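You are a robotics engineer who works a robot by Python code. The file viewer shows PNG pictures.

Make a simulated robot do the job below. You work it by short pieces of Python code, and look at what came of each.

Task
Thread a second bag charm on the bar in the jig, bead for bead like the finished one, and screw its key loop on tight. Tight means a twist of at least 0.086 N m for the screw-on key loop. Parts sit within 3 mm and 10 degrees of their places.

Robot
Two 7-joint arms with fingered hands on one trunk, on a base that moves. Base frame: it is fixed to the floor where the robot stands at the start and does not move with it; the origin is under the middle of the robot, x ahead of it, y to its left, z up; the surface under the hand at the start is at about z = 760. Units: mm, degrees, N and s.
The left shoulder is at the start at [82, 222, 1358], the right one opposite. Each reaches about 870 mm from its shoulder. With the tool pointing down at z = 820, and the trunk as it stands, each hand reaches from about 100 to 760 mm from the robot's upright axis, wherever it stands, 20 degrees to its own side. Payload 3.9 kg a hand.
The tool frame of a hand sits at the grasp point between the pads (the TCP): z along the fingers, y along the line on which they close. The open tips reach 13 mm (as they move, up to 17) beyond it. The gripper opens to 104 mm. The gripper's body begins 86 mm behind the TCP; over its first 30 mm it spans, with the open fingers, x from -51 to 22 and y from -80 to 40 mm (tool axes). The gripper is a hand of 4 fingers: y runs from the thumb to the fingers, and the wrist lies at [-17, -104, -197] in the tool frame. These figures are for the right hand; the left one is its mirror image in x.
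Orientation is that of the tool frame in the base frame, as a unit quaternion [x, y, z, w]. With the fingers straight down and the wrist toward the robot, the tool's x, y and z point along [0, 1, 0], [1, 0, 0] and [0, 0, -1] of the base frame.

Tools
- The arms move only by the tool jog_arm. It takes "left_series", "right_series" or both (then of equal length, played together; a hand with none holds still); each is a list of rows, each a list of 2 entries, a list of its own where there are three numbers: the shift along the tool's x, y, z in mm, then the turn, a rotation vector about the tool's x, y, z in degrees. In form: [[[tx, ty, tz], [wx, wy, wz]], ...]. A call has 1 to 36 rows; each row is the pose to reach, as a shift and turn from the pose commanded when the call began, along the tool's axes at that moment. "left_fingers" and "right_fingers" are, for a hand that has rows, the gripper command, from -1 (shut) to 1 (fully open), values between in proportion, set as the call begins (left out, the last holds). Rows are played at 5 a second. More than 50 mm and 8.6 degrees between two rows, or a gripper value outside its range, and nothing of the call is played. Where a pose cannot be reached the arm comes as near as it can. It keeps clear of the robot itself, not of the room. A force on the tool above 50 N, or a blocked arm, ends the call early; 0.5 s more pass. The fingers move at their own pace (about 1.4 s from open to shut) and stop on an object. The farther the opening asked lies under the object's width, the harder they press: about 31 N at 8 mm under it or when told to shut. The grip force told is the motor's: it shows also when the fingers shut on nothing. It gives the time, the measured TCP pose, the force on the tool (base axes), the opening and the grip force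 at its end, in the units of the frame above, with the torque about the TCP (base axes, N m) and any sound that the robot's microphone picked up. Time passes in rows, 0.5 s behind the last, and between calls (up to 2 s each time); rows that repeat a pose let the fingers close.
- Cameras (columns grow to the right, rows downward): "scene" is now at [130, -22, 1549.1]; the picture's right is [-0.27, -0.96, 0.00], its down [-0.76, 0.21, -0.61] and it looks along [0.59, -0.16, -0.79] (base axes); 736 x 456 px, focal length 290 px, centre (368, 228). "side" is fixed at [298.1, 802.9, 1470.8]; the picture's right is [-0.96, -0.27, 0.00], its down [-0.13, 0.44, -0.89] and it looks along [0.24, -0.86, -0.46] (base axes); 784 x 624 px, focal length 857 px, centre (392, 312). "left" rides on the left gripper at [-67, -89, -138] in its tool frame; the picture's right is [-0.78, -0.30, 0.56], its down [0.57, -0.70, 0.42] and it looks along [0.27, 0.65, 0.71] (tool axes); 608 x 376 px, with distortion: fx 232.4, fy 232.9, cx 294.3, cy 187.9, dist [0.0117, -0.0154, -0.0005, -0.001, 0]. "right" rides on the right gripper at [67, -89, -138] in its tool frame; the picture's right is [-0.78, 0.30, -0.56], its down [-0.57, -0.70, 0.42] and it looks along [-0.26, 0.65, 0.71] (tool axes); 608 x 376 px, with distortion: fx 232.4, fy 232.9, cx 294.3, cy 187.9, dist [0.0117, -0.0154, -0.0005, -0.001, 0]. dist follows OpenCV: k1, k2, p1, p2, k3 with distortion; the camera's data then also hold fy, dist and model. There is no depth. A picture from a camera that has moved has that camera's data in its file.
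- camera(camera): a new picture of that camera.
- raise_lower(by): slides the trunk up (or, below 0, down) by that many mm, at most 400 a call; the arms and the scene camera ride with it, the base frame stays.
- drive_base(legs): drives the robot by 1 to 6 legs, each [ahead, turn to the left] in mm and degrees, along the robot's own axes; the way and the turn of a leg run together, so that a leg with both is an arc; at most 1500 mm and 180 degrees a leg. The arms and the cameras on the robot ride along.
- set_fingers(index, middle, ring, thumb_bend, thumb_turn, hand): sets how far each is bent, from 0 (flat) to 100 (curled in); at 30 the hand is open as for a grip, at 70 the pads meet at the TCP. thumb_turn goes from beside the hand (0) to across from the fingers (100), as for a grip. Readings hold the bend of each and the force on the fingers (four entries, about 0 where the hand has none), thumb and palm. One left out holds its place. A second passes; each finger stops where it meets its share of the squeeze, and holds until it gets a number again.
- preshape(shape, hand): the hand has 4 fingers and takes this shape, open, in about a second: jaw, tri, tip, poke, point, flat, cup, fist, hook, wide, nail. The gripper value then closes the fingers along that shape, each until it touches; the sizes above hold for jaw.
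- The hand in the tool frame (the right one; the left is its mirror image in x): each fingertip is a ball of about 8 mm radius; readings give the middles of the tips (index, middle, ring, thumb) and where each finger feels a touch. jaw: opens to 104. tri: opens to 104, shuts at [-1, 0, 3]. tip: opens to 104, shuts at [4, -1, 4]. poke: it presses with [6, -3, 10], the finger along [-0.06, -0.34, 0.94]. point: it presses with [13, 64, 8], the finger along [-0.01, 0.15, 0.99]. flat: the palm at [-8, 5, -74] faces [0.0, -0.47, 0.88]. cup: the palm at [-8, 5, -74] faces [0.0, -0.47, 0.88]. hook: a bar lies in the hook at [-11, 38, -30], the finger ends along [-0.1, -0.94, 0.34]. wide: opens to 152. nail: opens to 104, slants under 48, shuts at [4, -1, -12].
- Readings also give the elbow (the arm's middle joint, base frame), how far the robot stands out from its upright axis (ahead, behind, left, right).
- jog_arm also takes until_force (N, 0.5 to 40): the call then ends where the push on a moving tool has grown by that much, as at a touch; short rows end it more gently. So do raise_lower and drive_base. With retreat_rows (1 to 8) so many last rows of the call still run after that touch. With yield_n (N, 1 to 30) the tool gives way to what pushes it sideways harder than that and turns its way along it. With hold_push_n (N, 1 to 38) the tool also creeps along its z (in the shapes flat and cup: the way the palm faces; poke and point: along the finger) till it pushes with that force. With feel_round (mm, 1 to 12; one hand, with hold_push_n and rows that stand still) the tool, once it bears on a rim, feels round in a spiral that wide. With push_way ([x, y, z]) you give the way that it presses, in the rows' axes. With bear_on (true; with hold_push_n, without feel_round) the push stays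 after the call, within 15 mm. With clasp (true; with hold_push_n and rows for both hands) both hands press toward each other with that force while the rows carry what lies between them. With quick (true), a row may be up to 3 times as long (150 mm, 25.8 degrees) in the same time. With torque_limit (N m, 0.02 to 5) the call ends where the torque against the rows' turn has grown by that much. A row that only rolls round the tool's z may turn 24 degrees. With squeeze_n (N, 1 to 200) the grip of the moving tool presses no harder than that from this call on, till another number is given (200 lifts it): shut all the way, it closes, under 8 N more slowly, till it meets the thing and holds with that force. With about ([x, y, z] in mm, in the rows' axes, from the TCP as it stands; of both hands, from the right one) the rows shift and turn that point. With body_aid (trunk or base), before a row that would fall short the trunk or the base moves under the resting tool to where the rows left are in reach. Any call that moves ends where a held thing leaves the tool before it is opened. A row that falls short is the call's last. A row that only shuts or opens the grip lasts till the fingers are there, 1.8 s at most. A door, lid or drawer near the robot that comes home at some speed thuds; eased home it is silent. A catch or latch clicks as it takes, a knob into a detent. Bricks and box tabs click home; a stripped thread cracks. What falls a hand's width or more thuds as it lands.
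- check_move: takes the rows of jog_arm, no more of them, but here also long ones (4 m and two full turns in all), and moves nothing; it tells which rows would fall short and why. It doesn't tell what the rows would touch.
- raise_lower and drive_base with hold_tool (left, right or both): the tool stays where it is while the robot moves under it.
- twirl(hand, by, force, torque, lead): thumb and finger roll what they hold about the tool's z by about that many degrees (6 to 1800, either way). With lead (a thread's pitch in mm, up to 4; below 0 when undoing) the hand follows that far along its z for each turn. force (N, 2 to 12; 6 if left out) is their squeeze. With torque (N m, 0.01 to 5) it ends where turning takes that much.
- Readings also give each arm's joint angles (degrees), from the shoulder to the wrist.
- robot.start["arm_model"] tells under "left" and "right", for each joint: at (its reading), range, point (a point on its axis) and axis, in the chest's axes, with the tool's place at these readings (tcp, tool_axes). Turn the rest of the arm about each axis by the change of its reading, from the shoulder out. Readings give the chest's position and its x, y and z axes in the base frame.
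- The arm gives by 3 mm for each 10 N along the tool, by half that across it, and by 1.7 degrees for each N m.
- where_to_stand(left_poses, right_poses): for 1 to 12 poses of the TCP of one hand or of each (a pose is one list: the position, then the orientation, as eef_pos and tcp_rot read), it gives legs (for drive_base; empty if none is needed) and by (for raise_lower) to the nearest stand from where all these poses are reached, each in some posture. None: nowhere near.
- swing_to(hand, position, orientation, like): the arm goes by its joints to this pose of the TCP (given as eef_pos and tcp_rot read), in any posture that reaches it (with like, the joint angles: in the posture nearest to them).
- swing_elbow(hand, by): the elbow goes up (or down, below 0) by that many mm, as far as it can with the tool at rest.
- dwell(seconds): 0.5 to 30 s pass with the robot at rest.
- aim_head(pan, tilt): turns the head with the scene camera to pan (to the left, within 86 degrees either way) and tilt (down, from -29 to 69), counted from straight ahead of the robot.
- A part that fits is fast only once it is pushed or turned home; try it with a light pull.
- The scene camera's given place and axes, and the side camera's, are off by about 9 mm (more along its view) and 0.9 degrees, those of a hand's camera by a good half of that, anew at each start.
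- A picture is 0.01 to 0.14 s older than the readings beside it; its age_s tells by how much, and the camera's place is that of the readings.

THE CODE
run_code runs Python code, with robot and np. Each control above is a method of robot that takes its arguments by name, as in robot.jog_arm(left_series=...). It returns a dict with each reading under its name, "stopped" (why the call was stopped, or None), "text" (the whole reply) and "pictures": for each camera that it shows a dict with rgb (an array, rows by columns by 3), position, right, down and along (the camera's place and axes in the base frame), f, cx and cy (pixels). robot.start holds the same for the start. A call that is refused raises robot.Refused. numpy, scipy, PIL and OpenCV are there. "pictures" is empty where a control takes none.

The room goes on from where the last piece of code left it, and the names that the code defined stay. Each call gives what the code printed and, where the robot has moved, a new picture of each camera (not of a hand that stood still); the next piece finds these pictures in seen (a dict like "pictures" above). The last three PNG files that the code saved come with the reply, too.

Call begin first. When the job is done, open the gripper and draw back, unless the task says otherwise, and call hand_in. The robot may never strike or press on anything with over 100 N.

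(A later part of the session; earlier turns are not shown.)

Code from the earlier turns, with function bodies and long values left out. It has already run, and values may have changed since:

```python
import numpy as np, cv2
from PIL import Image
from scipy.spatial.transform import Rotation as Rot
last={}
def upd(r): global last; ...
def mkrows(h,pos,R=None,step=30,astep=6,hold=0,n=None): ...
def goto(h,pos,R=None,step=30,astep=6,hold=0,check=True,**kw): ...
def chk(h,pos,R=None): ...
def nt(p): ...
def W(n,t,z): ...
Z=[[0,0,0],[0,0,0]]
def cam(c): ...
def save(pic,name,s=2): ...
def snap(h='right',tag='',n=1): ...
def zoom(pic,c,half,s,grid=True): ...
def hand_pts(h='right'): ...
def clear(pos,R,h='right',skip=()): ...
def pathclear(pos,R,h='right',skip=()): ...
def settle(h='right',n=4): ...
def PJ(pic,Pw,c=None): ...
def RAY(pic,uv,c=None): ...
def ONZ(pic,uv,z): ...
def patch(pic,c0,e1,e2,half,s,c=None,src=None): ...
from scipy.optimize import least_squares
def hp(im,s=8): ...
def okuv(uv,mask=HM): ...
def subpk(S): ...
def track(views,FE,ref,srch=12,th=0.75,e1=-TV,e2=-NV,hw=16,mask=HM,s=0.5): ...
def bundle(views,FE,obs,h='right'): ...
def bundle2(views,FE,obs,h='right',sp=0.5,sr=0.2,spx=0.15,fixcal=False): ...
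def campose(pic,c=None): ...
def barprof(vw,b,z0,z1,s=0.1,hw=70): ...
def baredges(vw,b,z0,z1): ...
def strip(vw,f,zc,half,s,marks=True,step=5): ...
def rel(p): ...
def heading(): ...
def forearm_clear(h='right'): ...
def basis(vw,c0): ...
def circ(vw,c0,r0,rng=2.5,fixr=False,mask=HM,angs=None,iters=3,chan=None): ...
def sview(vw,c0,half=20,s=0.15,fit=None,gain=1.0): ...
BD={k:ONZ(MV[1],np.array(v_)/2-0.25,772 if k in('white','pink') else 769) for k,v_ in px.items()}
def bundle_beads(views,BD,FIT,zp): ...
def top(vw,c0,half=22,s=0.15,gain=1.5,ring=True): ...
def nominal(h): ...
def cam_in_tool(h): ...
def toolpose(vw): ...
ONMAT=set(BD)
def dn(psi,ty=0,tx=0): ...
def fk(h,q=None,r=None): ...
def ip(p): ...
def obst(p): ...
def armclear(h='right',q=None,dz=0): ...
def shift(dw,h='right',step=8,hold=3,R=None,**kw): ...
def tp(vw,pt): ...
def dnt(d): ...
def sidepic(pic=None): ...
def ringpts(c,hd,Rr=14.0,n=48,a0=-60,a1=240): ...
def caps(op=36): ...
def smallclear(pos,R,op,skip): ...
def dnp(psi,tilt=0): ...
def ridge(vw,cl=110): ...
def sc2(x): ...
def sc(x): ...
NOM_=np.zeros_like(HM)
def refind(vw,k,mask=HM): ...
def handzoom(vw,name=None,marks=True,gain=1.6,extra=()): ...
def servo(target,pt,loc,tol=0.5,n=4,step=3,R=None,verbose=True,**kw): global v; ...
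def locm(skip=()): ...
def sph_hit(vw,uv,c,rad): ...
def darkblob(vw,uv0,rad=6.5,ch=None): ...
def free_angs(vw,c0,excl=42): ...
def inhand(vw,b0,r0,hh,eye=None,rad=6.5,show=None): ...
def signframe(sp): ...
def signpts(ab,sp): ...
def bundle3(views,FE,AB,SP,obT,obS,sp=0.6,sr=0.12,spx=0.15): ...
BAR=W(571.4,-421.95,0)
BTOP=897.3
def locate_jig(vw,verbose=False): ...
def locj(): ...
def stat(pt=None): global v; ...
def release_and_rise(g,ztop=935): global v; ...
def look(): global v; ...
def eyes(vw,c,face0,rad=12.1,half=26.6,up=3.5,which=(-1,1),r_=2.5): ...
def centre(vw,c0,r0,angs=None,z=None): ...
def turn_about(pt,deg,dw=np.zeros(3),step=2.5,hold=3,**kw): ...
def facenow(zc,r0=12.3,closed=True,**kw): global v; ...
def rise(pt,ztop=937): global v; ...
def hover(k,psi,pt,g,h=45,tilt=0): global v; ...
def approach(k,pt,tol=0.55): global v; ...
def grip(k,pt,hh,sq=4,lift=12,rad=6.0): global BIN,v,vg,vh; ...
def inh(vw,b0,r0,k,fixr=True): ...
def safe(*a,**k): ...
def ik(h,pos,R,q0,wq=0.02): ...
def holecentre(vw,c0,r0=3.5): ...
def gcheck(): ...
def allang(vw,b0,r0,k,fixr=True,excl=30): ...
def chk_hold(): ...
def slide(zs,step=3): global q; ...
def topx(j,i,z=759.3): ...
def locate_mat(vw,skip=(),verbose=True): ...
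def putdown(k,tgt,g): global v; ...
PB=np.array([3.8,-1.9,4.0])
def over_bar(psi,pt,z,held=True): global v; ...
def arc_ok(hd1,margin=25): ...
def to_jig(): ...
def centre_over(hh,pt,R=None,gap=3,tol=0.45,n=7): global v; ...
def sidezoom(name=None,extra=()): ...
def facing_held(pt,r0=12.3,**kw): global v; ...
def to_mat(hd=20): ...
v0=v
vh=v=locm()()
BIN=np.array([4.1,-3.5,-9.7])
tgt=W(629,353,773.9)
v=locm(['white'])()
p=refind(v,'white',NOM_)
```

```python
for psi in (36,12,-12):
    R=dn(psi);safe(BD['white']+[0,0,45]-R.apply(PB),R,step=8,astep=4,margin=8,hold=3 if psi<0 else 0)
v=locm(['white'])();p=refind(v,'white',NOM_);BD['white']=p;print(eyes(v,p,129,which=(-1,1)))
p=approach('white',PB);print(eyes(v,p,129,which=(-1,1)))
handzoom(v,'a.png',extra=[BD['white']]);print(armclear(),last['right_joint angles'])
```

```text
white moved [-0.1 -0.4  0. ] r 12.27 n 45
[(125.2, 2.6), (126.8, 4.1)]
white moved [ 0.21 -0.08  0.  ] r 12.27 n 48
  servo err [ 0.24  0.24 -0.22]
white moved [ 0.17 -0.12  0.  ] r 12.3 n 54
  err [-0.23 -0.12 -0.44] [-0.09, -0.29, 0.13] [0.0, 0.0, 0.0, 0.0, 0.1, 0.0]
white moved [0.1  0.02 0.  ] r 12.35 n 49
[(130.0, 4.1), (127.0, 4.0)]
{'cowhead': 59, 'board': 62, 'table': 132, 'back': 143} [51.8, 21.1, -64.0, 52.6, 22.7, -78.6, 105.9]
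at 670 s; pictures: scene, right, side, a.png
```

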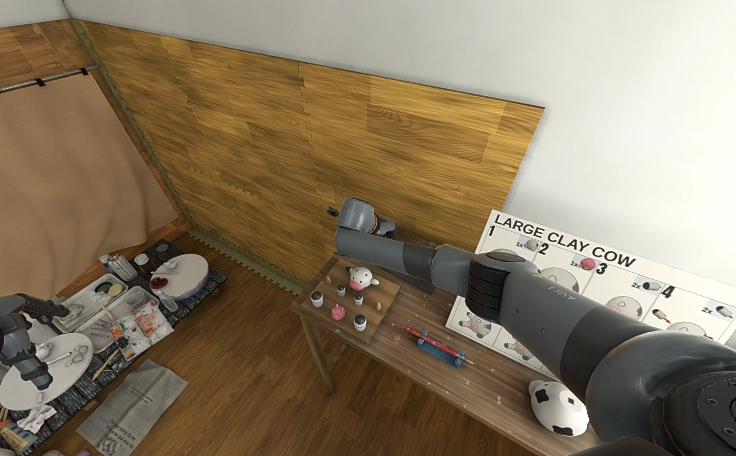

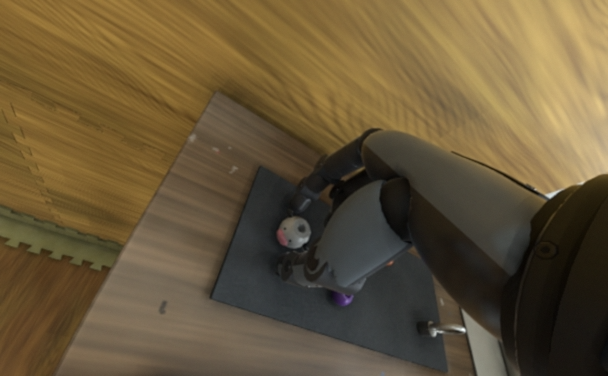

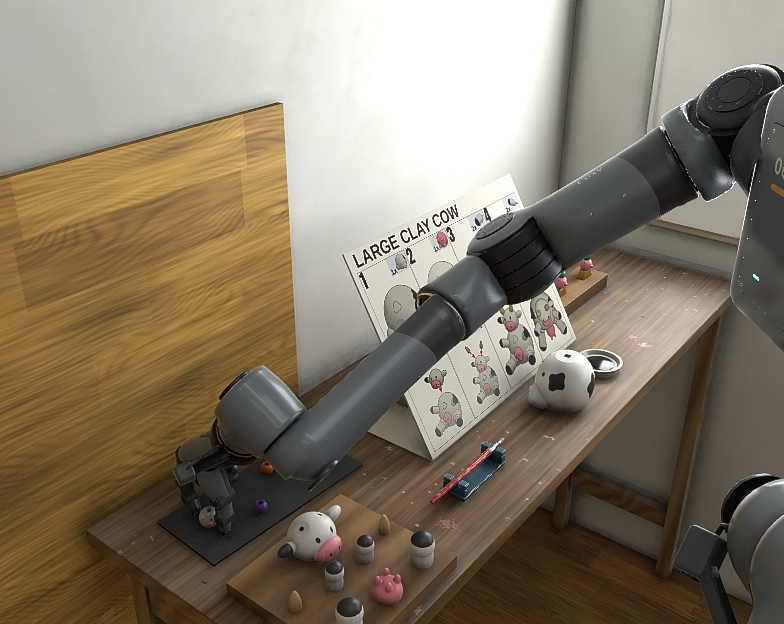

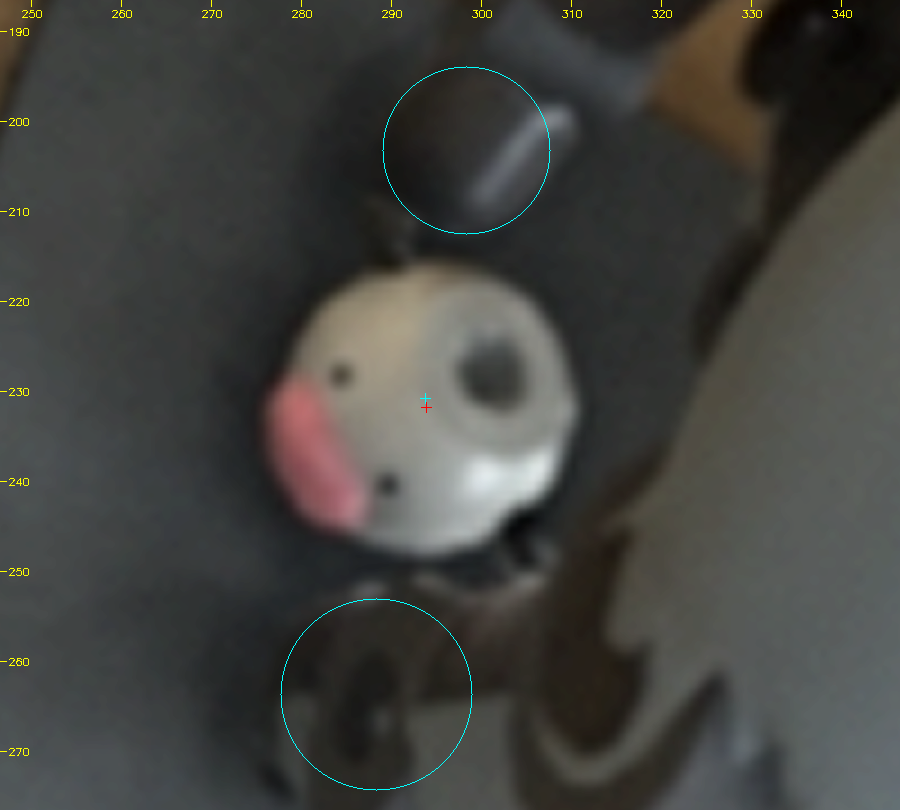

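```python
a,b,c=grip('white',PB,10.2,sq=4,lift=12)
print(BIN, eyes(v,tp(v,BIN),129,half=25.1))
```

```text
white moved [0.1  0.02 0.  ] r 12.35 n 49
15.6 [[7.5, 16.5, 5.8], [-11.1, -3.6, -53.8], [-29.3, -5.9, -61.3], [-1.1, -17.5, 3.3]] [[5.7, 11.0, 4.1], None, None, [2.4, -11.7, 4.3]] [3.8, 0.1, 0.0, 0.0, 3.9, 0.0] [-0.01, -0.02, 0.08]
shifted [-0.56 -1.11  0.  ]
c [ 4.07 -1.61  3.42] r 12.38 n 58 axis tilt(x,y) deg [ 0.11 -4.6 ] hole px 3.8
c [ 2.95 -2.2   3.61] r 13.09 n 46 axis tilt(x,y) deg [-1.77  2.56] hole px 3.9
c [ 3.5  -1.34  3.32] r 12.48 n 63 axis tilt(x,y) deg [-1.32 -4.66] hole px 3.8
[[7.5, 16.5, 5.8], [-11.1, -3.6, -53.8], [-29.3, -5.9, -61.3], [0.2, -17.7, 3.6]] [[5.6, 10.5, 3.8], None, None, [1.9, -12.3, 3.5]] [3.9, 0.1, 0.0, 0.0, 3.9, 0.0]
[ 3.5  -1.34  3.32] [(125.2, 4.1), (125.3, 3.7)]
at 674 s; pictures: scene, right, side, a.png
```

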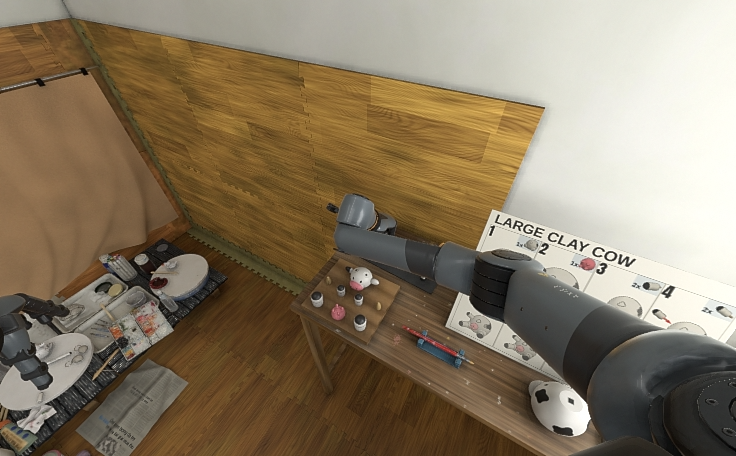

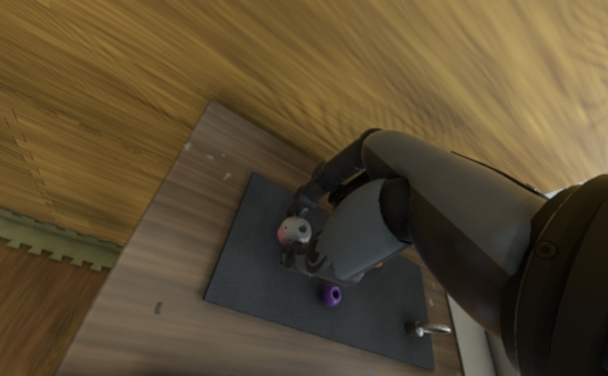

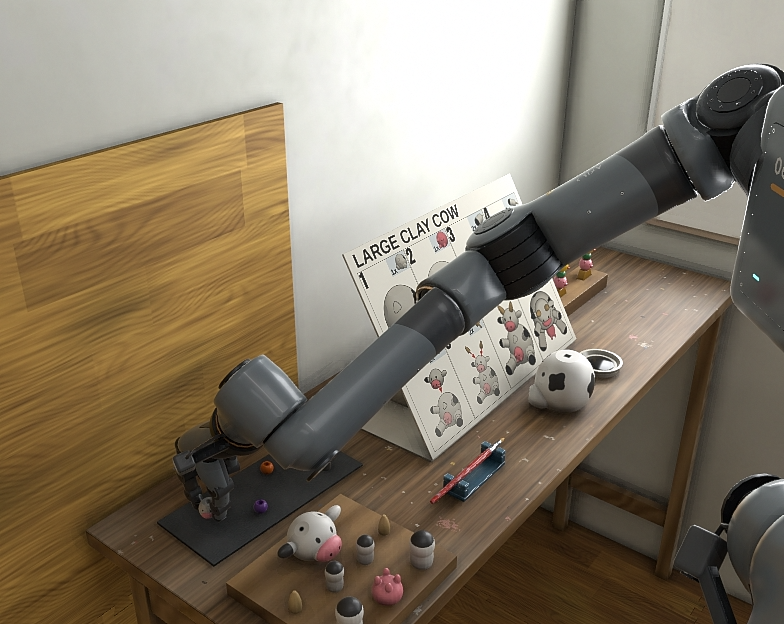

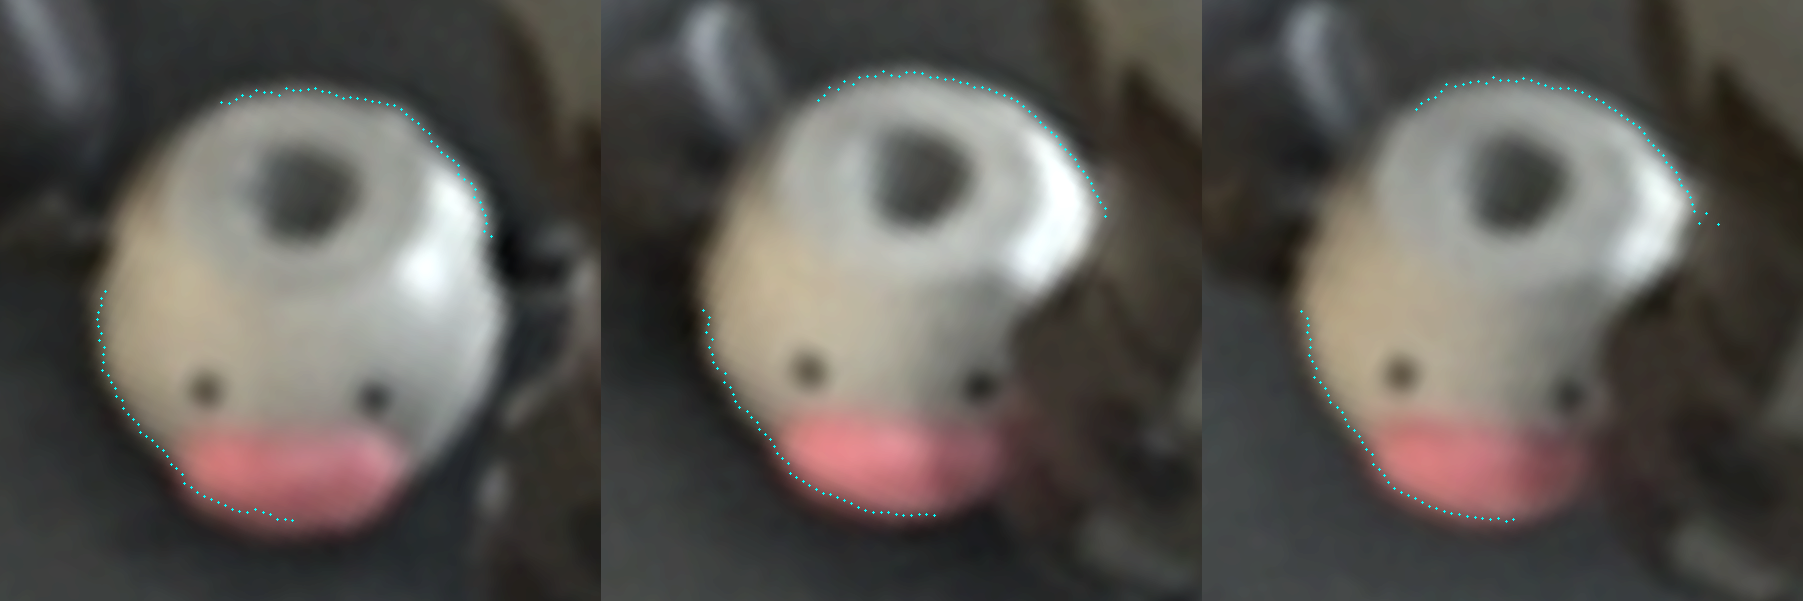

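```python
shift(np.array([0,0,45.]),step=6,hold=0);chk_hold()
safe(W(595,320,870),dn(-5),step=8,astep=3,hold=1);chk_hold()
r=upd(robot.raise_lower(by=45,hold_tool='right'));chk_hold();print(last['chest position'])
to_jig()
print(last['right_fingertips'],last.get('right_touch'),last['right_finger forces'])
s=snap('right','x',2);handzoom(s,'a.png',gain=1.0);c=inhand(s,BIN,12.4,10.2,rad=6.0)
```

```text
!! goto right err [-1.45 -2.41  2.1 ] 0.48 None
[1.2, -0.0, 1262.8]
travel {'sign': 185, 'back': 218, 'cow': 237, 'board': 256} [25.4, 70.7, -55.5, 135.9, 19.2, -79.0, 88.8] [ 458.61 -217.33 1172.5 ]
arc clear 34
[-2.7, 0.0, -26.4] [ 462.61 -236.85  950.5 ] {'rwall': 160, 'cow': 229, 'sign': 251, 'table': 301} [3.8, 0.0, 0.1, 0.0, 3.8, 0.0]
[[8.2, 14.6, 4.1], [-11.1, -3.6, -53.8], [-29.3, -5.9, -61.3], [0.4, -19.0, 2.5]] [[6.4, 9.4, 4.2], None, None, [1.7, -13.1, 4.1]] [3.8, 0.0, 0.1, 0.0, 3.8, 0.0]
c [ 3.2  -2.51  3.95] r 12.99 n 57 axis tilt(x,y) deg [-1.72 -0.26] hole px 4.0
at 688 s; pictures: scene, right, left, side, a.png
```

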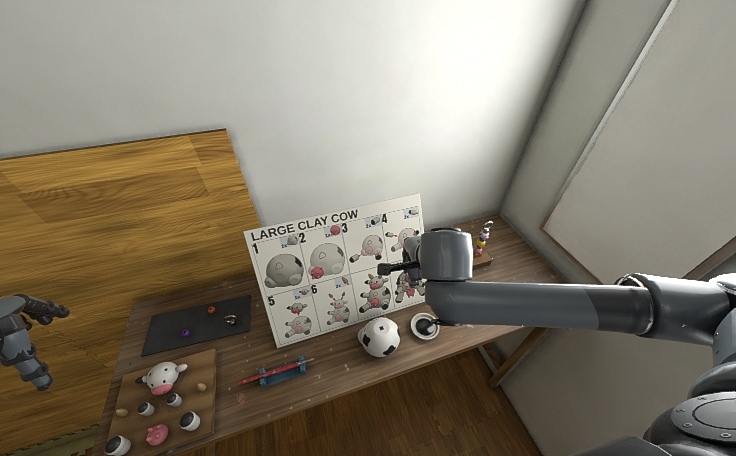

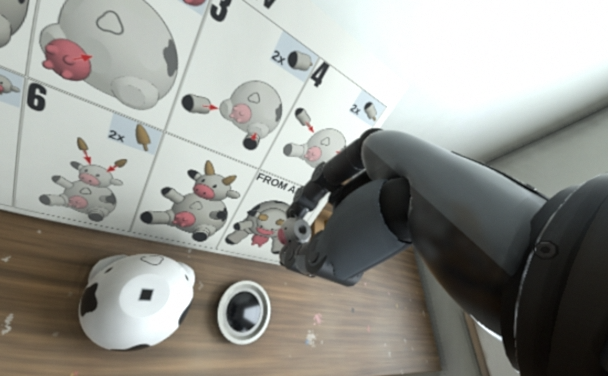

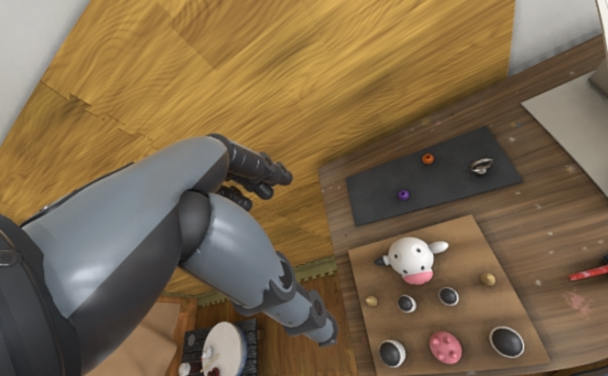

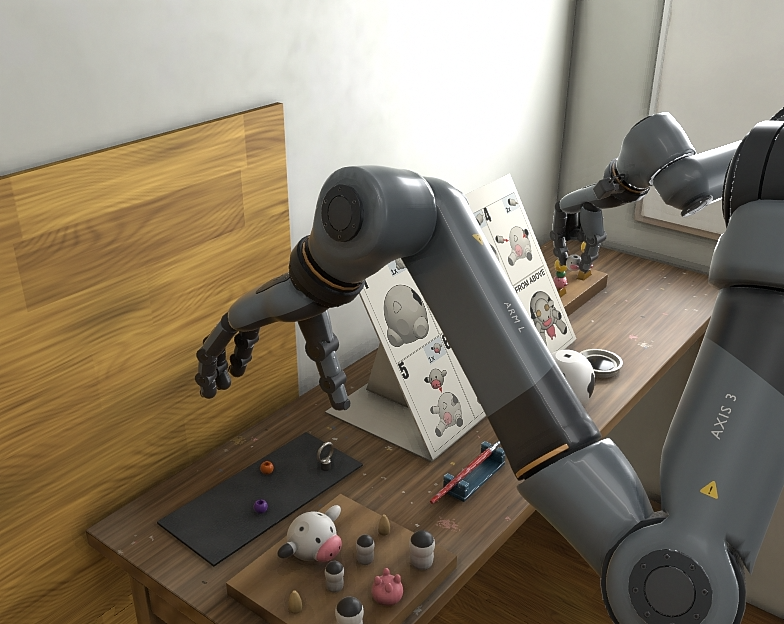

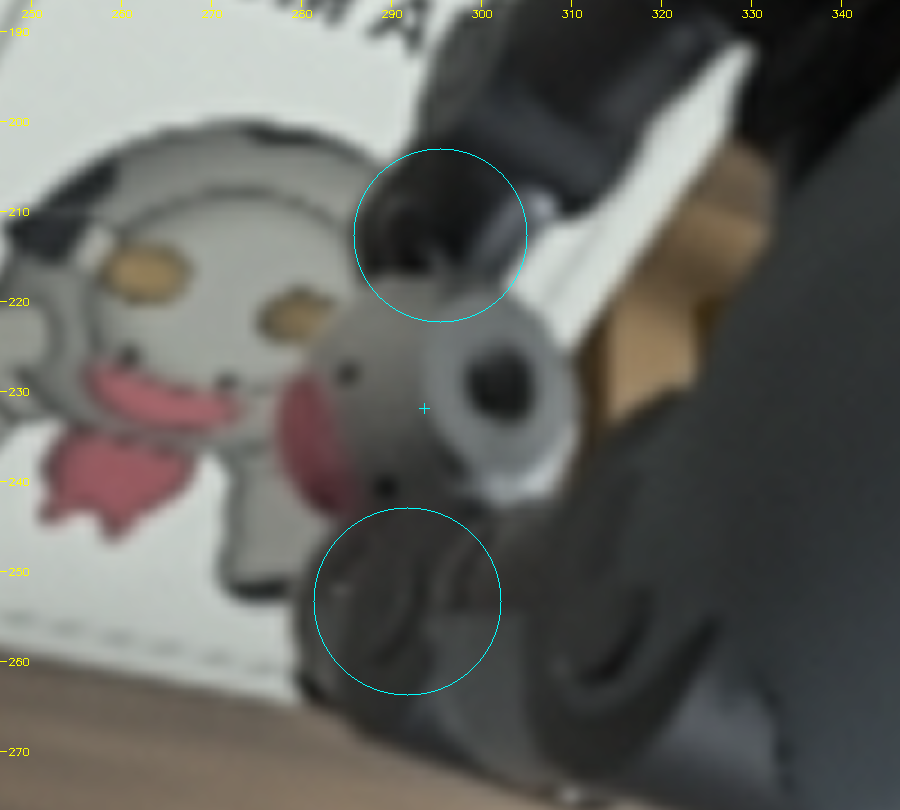

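```python
BIN=np.array([3.6,-2.7,3.4])
q=over_bar(42,BIN,935)
print(dnt(q-BAR),last['right_fingertips'],last.get('right_touch'),last['right_finger forces'])
c=inhand(v,BIN,12.4,10.2,rad=6.0)
p,R=toolpose(v);print(eyes(v,p+R.apply(c['c']),180,half=25.1))
Image.fromarray(sview(v,tp(v,BIN),18,0.06,c['f'],1.0)).save('a.png')
```

```text
!! goto right err [ 2.65 -0.12  0.  ] 0.26 None
!! goto right err [-2.8   0.93  0.4 ] 0.26 None
{'rwall': 117, 'fin': 149, 'sign': 186, 'back': 188} [40.3, 77.1, -49.9, 87.1, 107.7, -47.5, -40.1]
[ -1.93  -0.36 935.06] [[8.2, 14.6, 4.1], [-11.1, -3.6, -53.8], [-29.3, -5.9, -61.3], [-0.7, -18.0, 2.6]] [[5.7, 10.2, 3.0], None, None, [2.1, -12.1, 4.8]] [3.9, 0.0, 0.0, 0.0, 3.9, 0.1]
c [ 2.89 -1.79  2.46] r 12.59 n 58 axis tilt(x,y) deg [  2.3  -10.21] hole px 3.6
[(177.7, 3.7), (182.5, 2.7)]
at 697 s; pictures: scene, right, side, a.png
```

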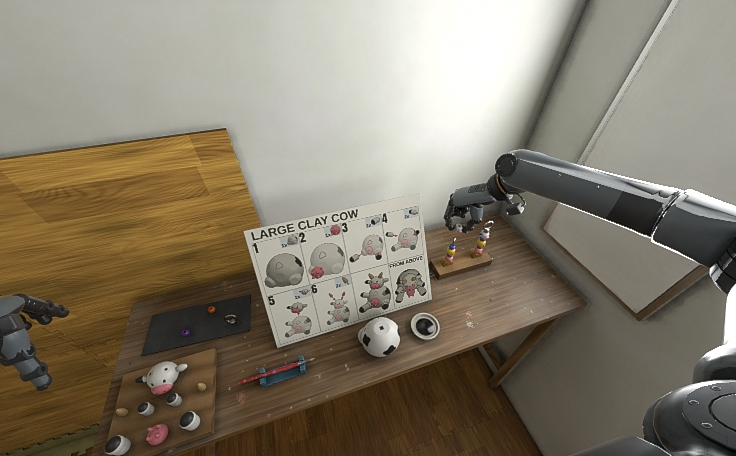

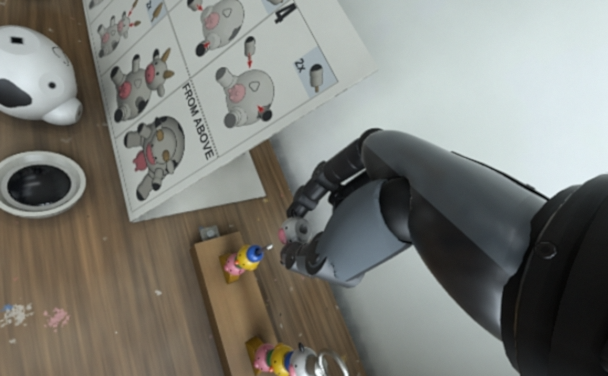

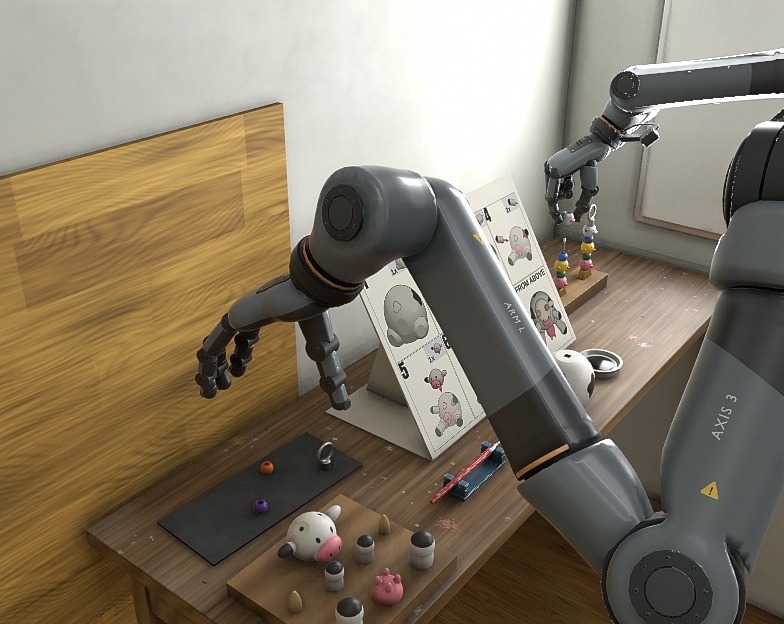

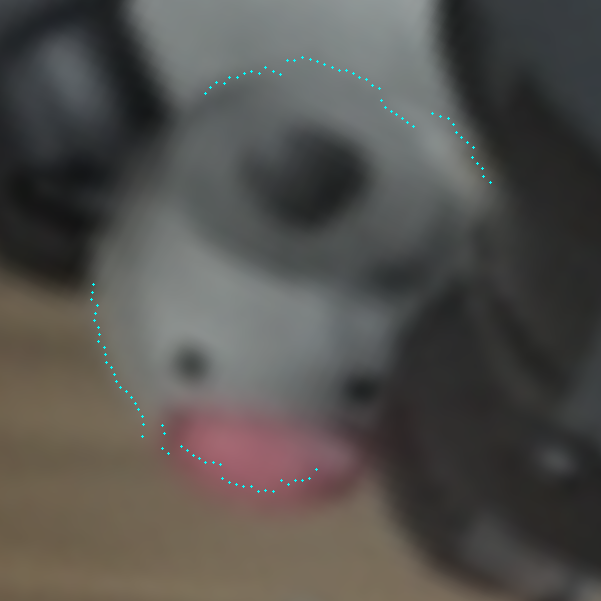

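```python
def cowpts(c,face,tilt=(0,0)):
    Rt=Rot.from_rotvec([tilt[0],tilt[1],0],degrees=True)
    P=[np.array([0,0,10.0])]
    for sg in (-1,1):
        a=np.radians(face+sg*25.1);rr=np.sqrt(12.1**2-4.1**2);P.append(W(rr*np.cos(a),rr*np.sin(a),4.1))
    return c+Rt.apply(np.array(P))
def cowfit(vw,b0,face):
    p,R=toolpose(vw);c0=p+R.apply(b0);P=cowpts(c0,face)
    U=np.array([darkblob(vw,PJ(vw,P[0]),6.0)[0]]+[darkblob(vw,PJ(vw,x),2.8)[0] for x in P[1:]])
    s=least_squares(lambda x:np.r_[((PJ(vw,cowpts(c0+[x[0],x[1],0],face+x[2]))-U)/0.15).ravel()],np.zeros(3))
    c=c0+[s.x[0],s.x[1],0];b=R.inv().apply(c-p);print('cowfit',b,'face',round(face+s.x[2],1),'res',s.fun*0.15,'U',U.ravel());return b,face+s.x[2]
cowfit(v0,np.array([4.07,-1.61,3.42]),128.5)
cowfit(vh,np.array([3.5,-1.34,3.4]),125.3)
cowfit(v,np.array([3.6,-2.2,3.4]),180);
```

```text
cowfit [ 0.97 -7.09  3.39] face 91.2 res [ 7.24 -1.05  0.47  1.04 -7.29 -0.22] U [295.59 236.78 289.62 224.01 292.72 235.48]
cowfit [ 3.12 -1.87  3.4 ] face 122.8 res [ 0.08 -0.1   0.12  0.29 -0.2  -0.18] U [302.42 228.58 285.28 227.21 289.92 240.24]
cowfit [ 2.4  -2.65  3.39] face 176.0 res [ 0.44 -0.08 -0.04  1.1  -0.41 -0.99] U [302.44 229.85 285.79 227.57 290.39 242.27]
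at 697 s; pictures: none, as the robot has not moved
```

```python
BIN=np.array([3.2,-1.9,3.3])
centre_over(10.3,BIN)
q=stat()
c=inhand(v,BIN,12.4,10.2,rad=6.0);print(eyes(v,q,180,half=25.1,r_=2.0))
Image.fromarray(sview(v,tp(v,BIN),18,0.06,c['f'],1.0)).save('c.png')
handzoom(v,'a.png',gain=1.1,extra=[BAR+[0,0,BTOP]]);sidezoom('b.png')
```

```text
err [-0.15  0.05  0.22]
off [-0.14  0.06] z 910.82 F [-0.02, -0.03, -0.24] fingers [3.9, 0.1, 0.0, 0.0, 3.9, 0.0] None
c [ 2.67 -2.6   3.5 ] r 13.06 n 51 axis tilt(x,y) deg [ 1.22 -2.26] hole px 3.7
[(177.9, 4.6), (182.3, 3.8)]
at 699 s; pictures: scene, right, side, c.png, a.png, b.png
```

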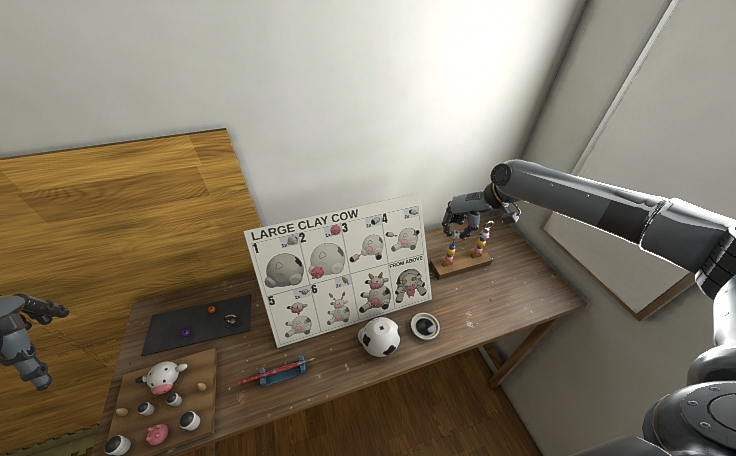

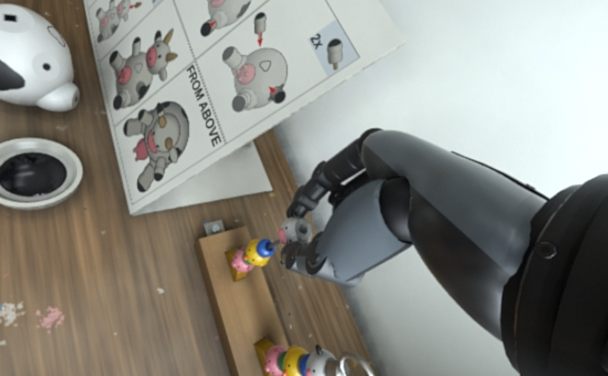

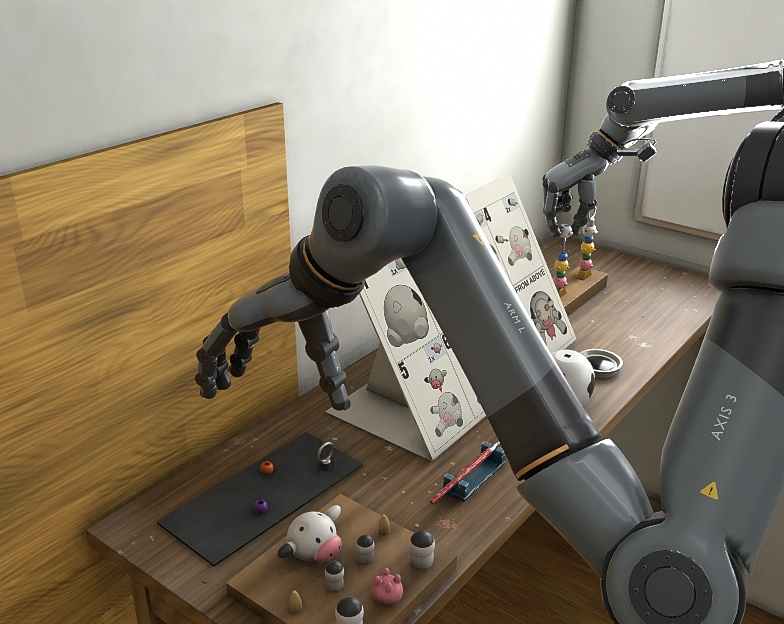

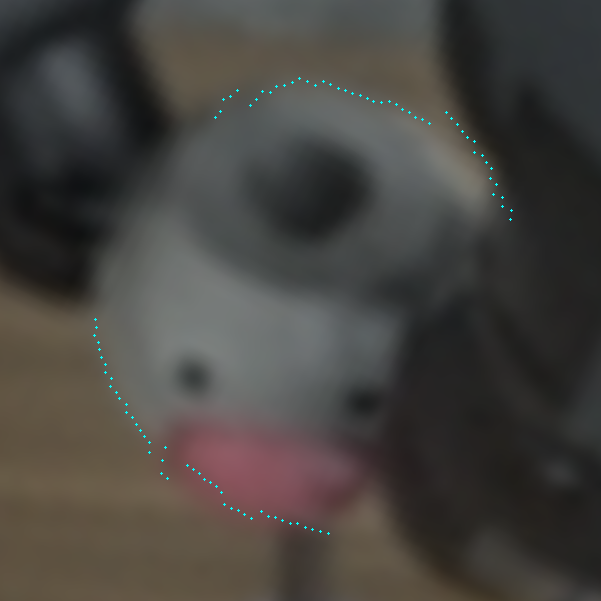

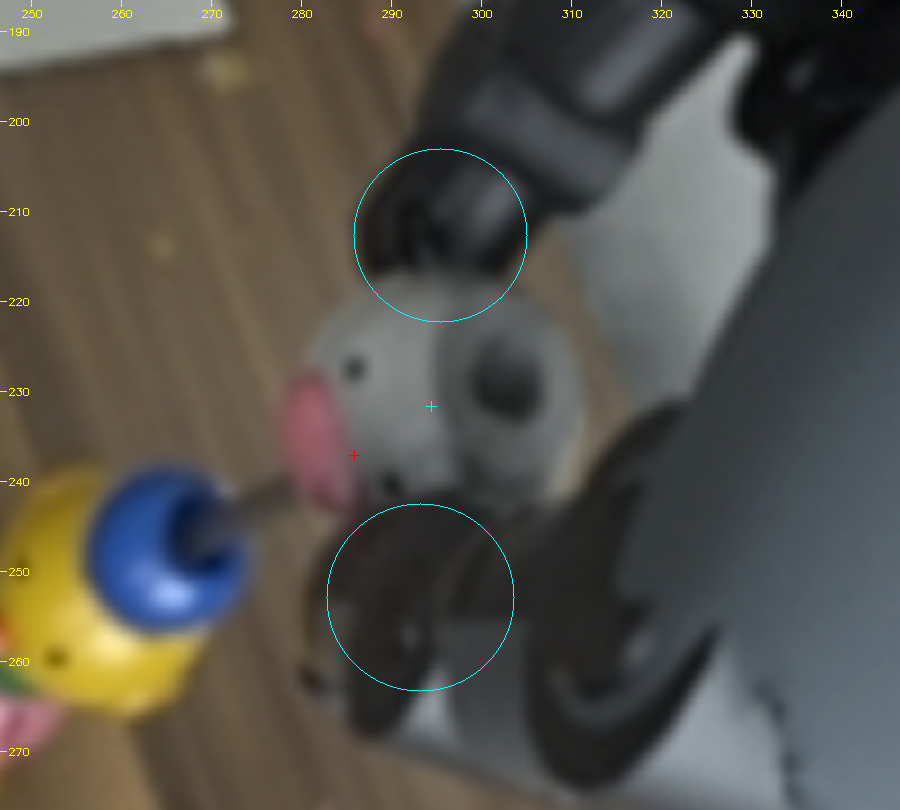

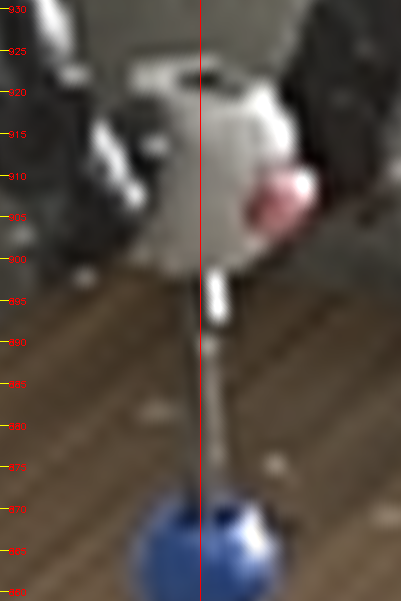

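```python
r=shift(W(0.1,0,-9),step=1.2,until_force=1.5);q=stat()
if not r['stopped']:
    slide([894,887,883])
print(eyes(v,q,180,half=25.1,r_=2.0))
handzoom(v,'a.png',gain=1.1);sidezoom('b.png');print(last['right_fingertips'],last.get('right_touch'))
Image.fromarray(sview(v,q,18,0.06,None,1.0)).save('c.png')
```

```text
off [-0.99 -0.04] z 901.43 F [0.07, 0.09, -0.09] fingers [3.9, 0.1, 0.0, 0.0, 3.9, 0.0] None
off [ 0.93 -0.74] z 893.68 F [-0.14, -0.08, 0.16] fingers [3.1, 0.0, 0.0, 0.0, 3.2, 0.0] None
off [0.12 0.36] z 887.55 F [-0.03, -0.35, -0.13] fingers [3.0, 0.1, 0.0, 0.0, 3.1, 0.0] None
off [ 0.49 -0.14] z 883.63 F [-0.15, 0.3, -0.05] fingers [3.0, 0.0, 0.1, 0.1, 3.2, 0.1] None
[(175.4, 4.3), (189.7, 2.2)]
[[8.2, 14.6, 4.1], [-10.0, -4.6, -52.2], [-30.0, -6.1, -60.6], [0.3, -17.8, 3.2]] [[5.6, 10.1, 3.4], None, None, [2.2, -12.2, 3.8]]
at 707 s; pictures: scene, right, side, a.png, b.png, c.png
```

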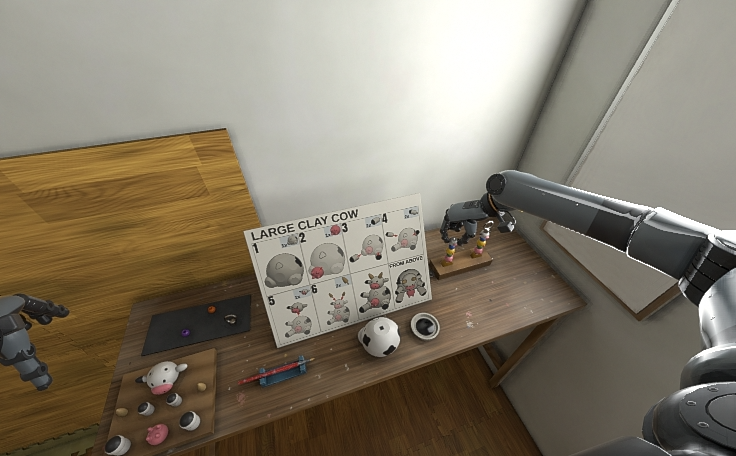

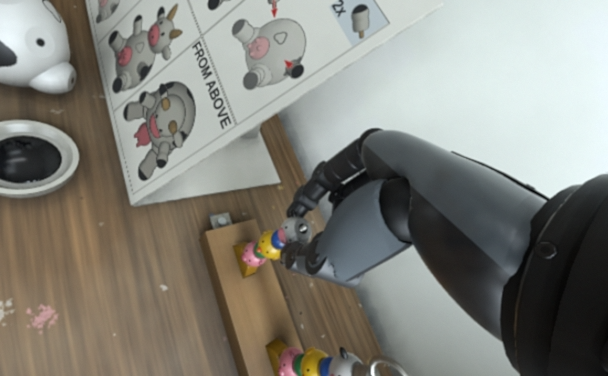

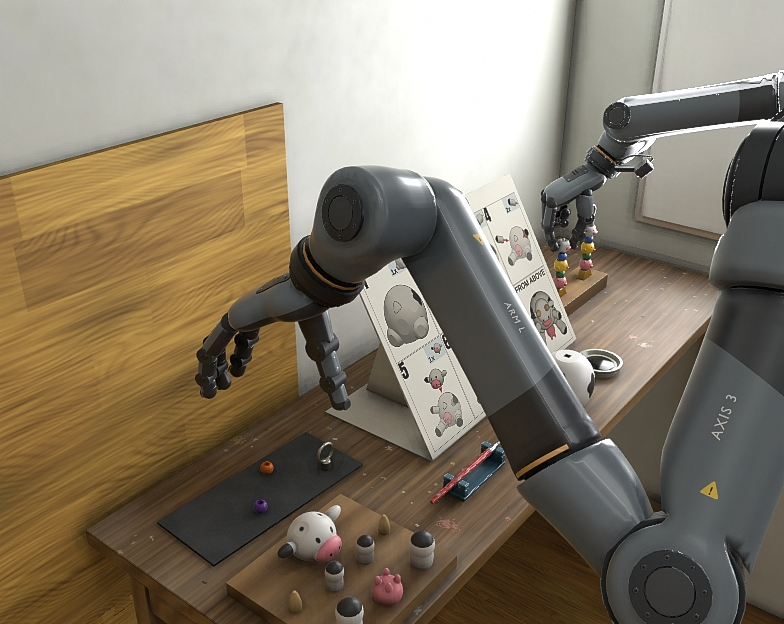

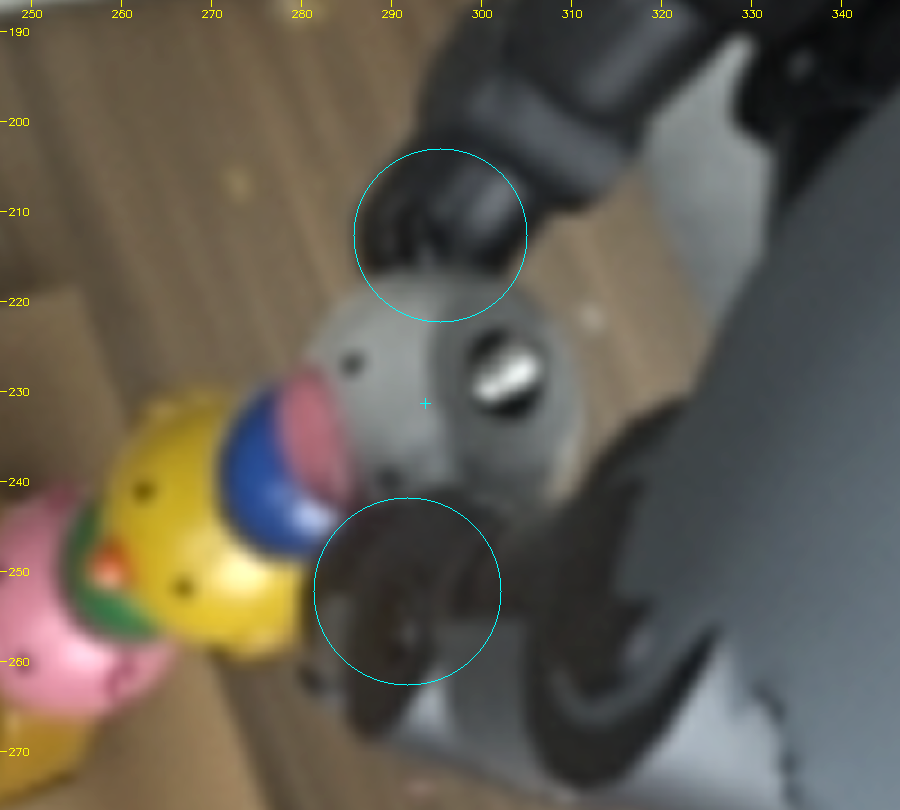

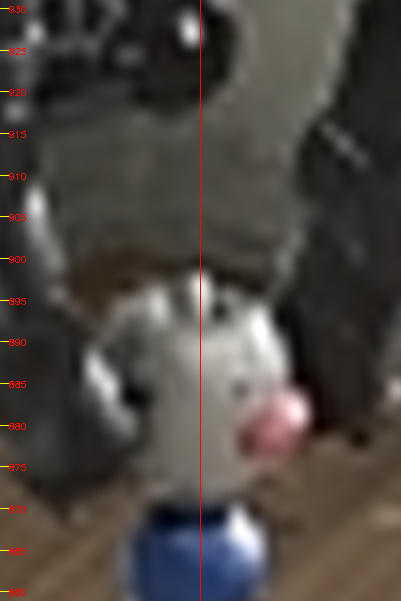

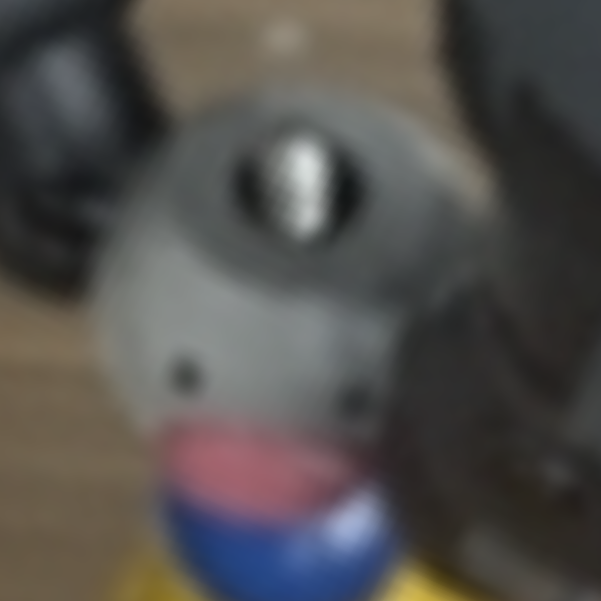

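```python
turn_about(BIN,2.0,step=1);q=stat();print(eyes(v,q,180,half=25.1,r_=2.0,which=(-1,)))
slide([880.3]);print(eyes(v,q,180,half=25.1,r_=2.0,which=(-1,)))
if q[2]>881.0 and not last['stopped']: slide([879.9])
upd(robot.jog_arm(right_series=[Z]*6,right_fingers=-0.3));print(last['right_opening'],last['right_finger forces'])
q=stat()
p,f=centre(v,BAR+[0,0,879.8],12.3);print(dnt(p-BAR),f['r'],f['n'],eyes(v,p,180,half=25.1,r_=2.3))
Image.fromarray(sview(v,BAR+[0,0,879.8],18,0.06,f,1.0)).save('c.png')
handzoom(v,'a.png',gain=1.1)
```

```text
off [0.07 0.06] z 883.12 F [-0.2, -0.34, 0.18] fingers [2.9, 0.0, 0.1, 0.1, 3.2, 0.0] None
[(177.4, 4.3)]
off [ 0.38 -0.24] z 880.52 F [-0.18, -0.54, 0.43] fingers [2.9, 0.0, 0.0, 0.0, 3.2, 0.0] None
[(177.5, 4.3)]
33.3 [0.0, 0.0, 0.0, 0.0, 0.1, 0.0]
off [ 0.46 -0.14] z 880.5 F [-0.02, 0.07, 0.07] fingers [0.0, 0.0, 0.0, 0.0, 0.1, 0.0] None
[ -1.25   0.56 879.8 ] 11.94992947353443 38 [(176.8, 4.7), (178.1, 4.6)]
at 712 s; pictures: scene, right, side, c.png, a.png
```

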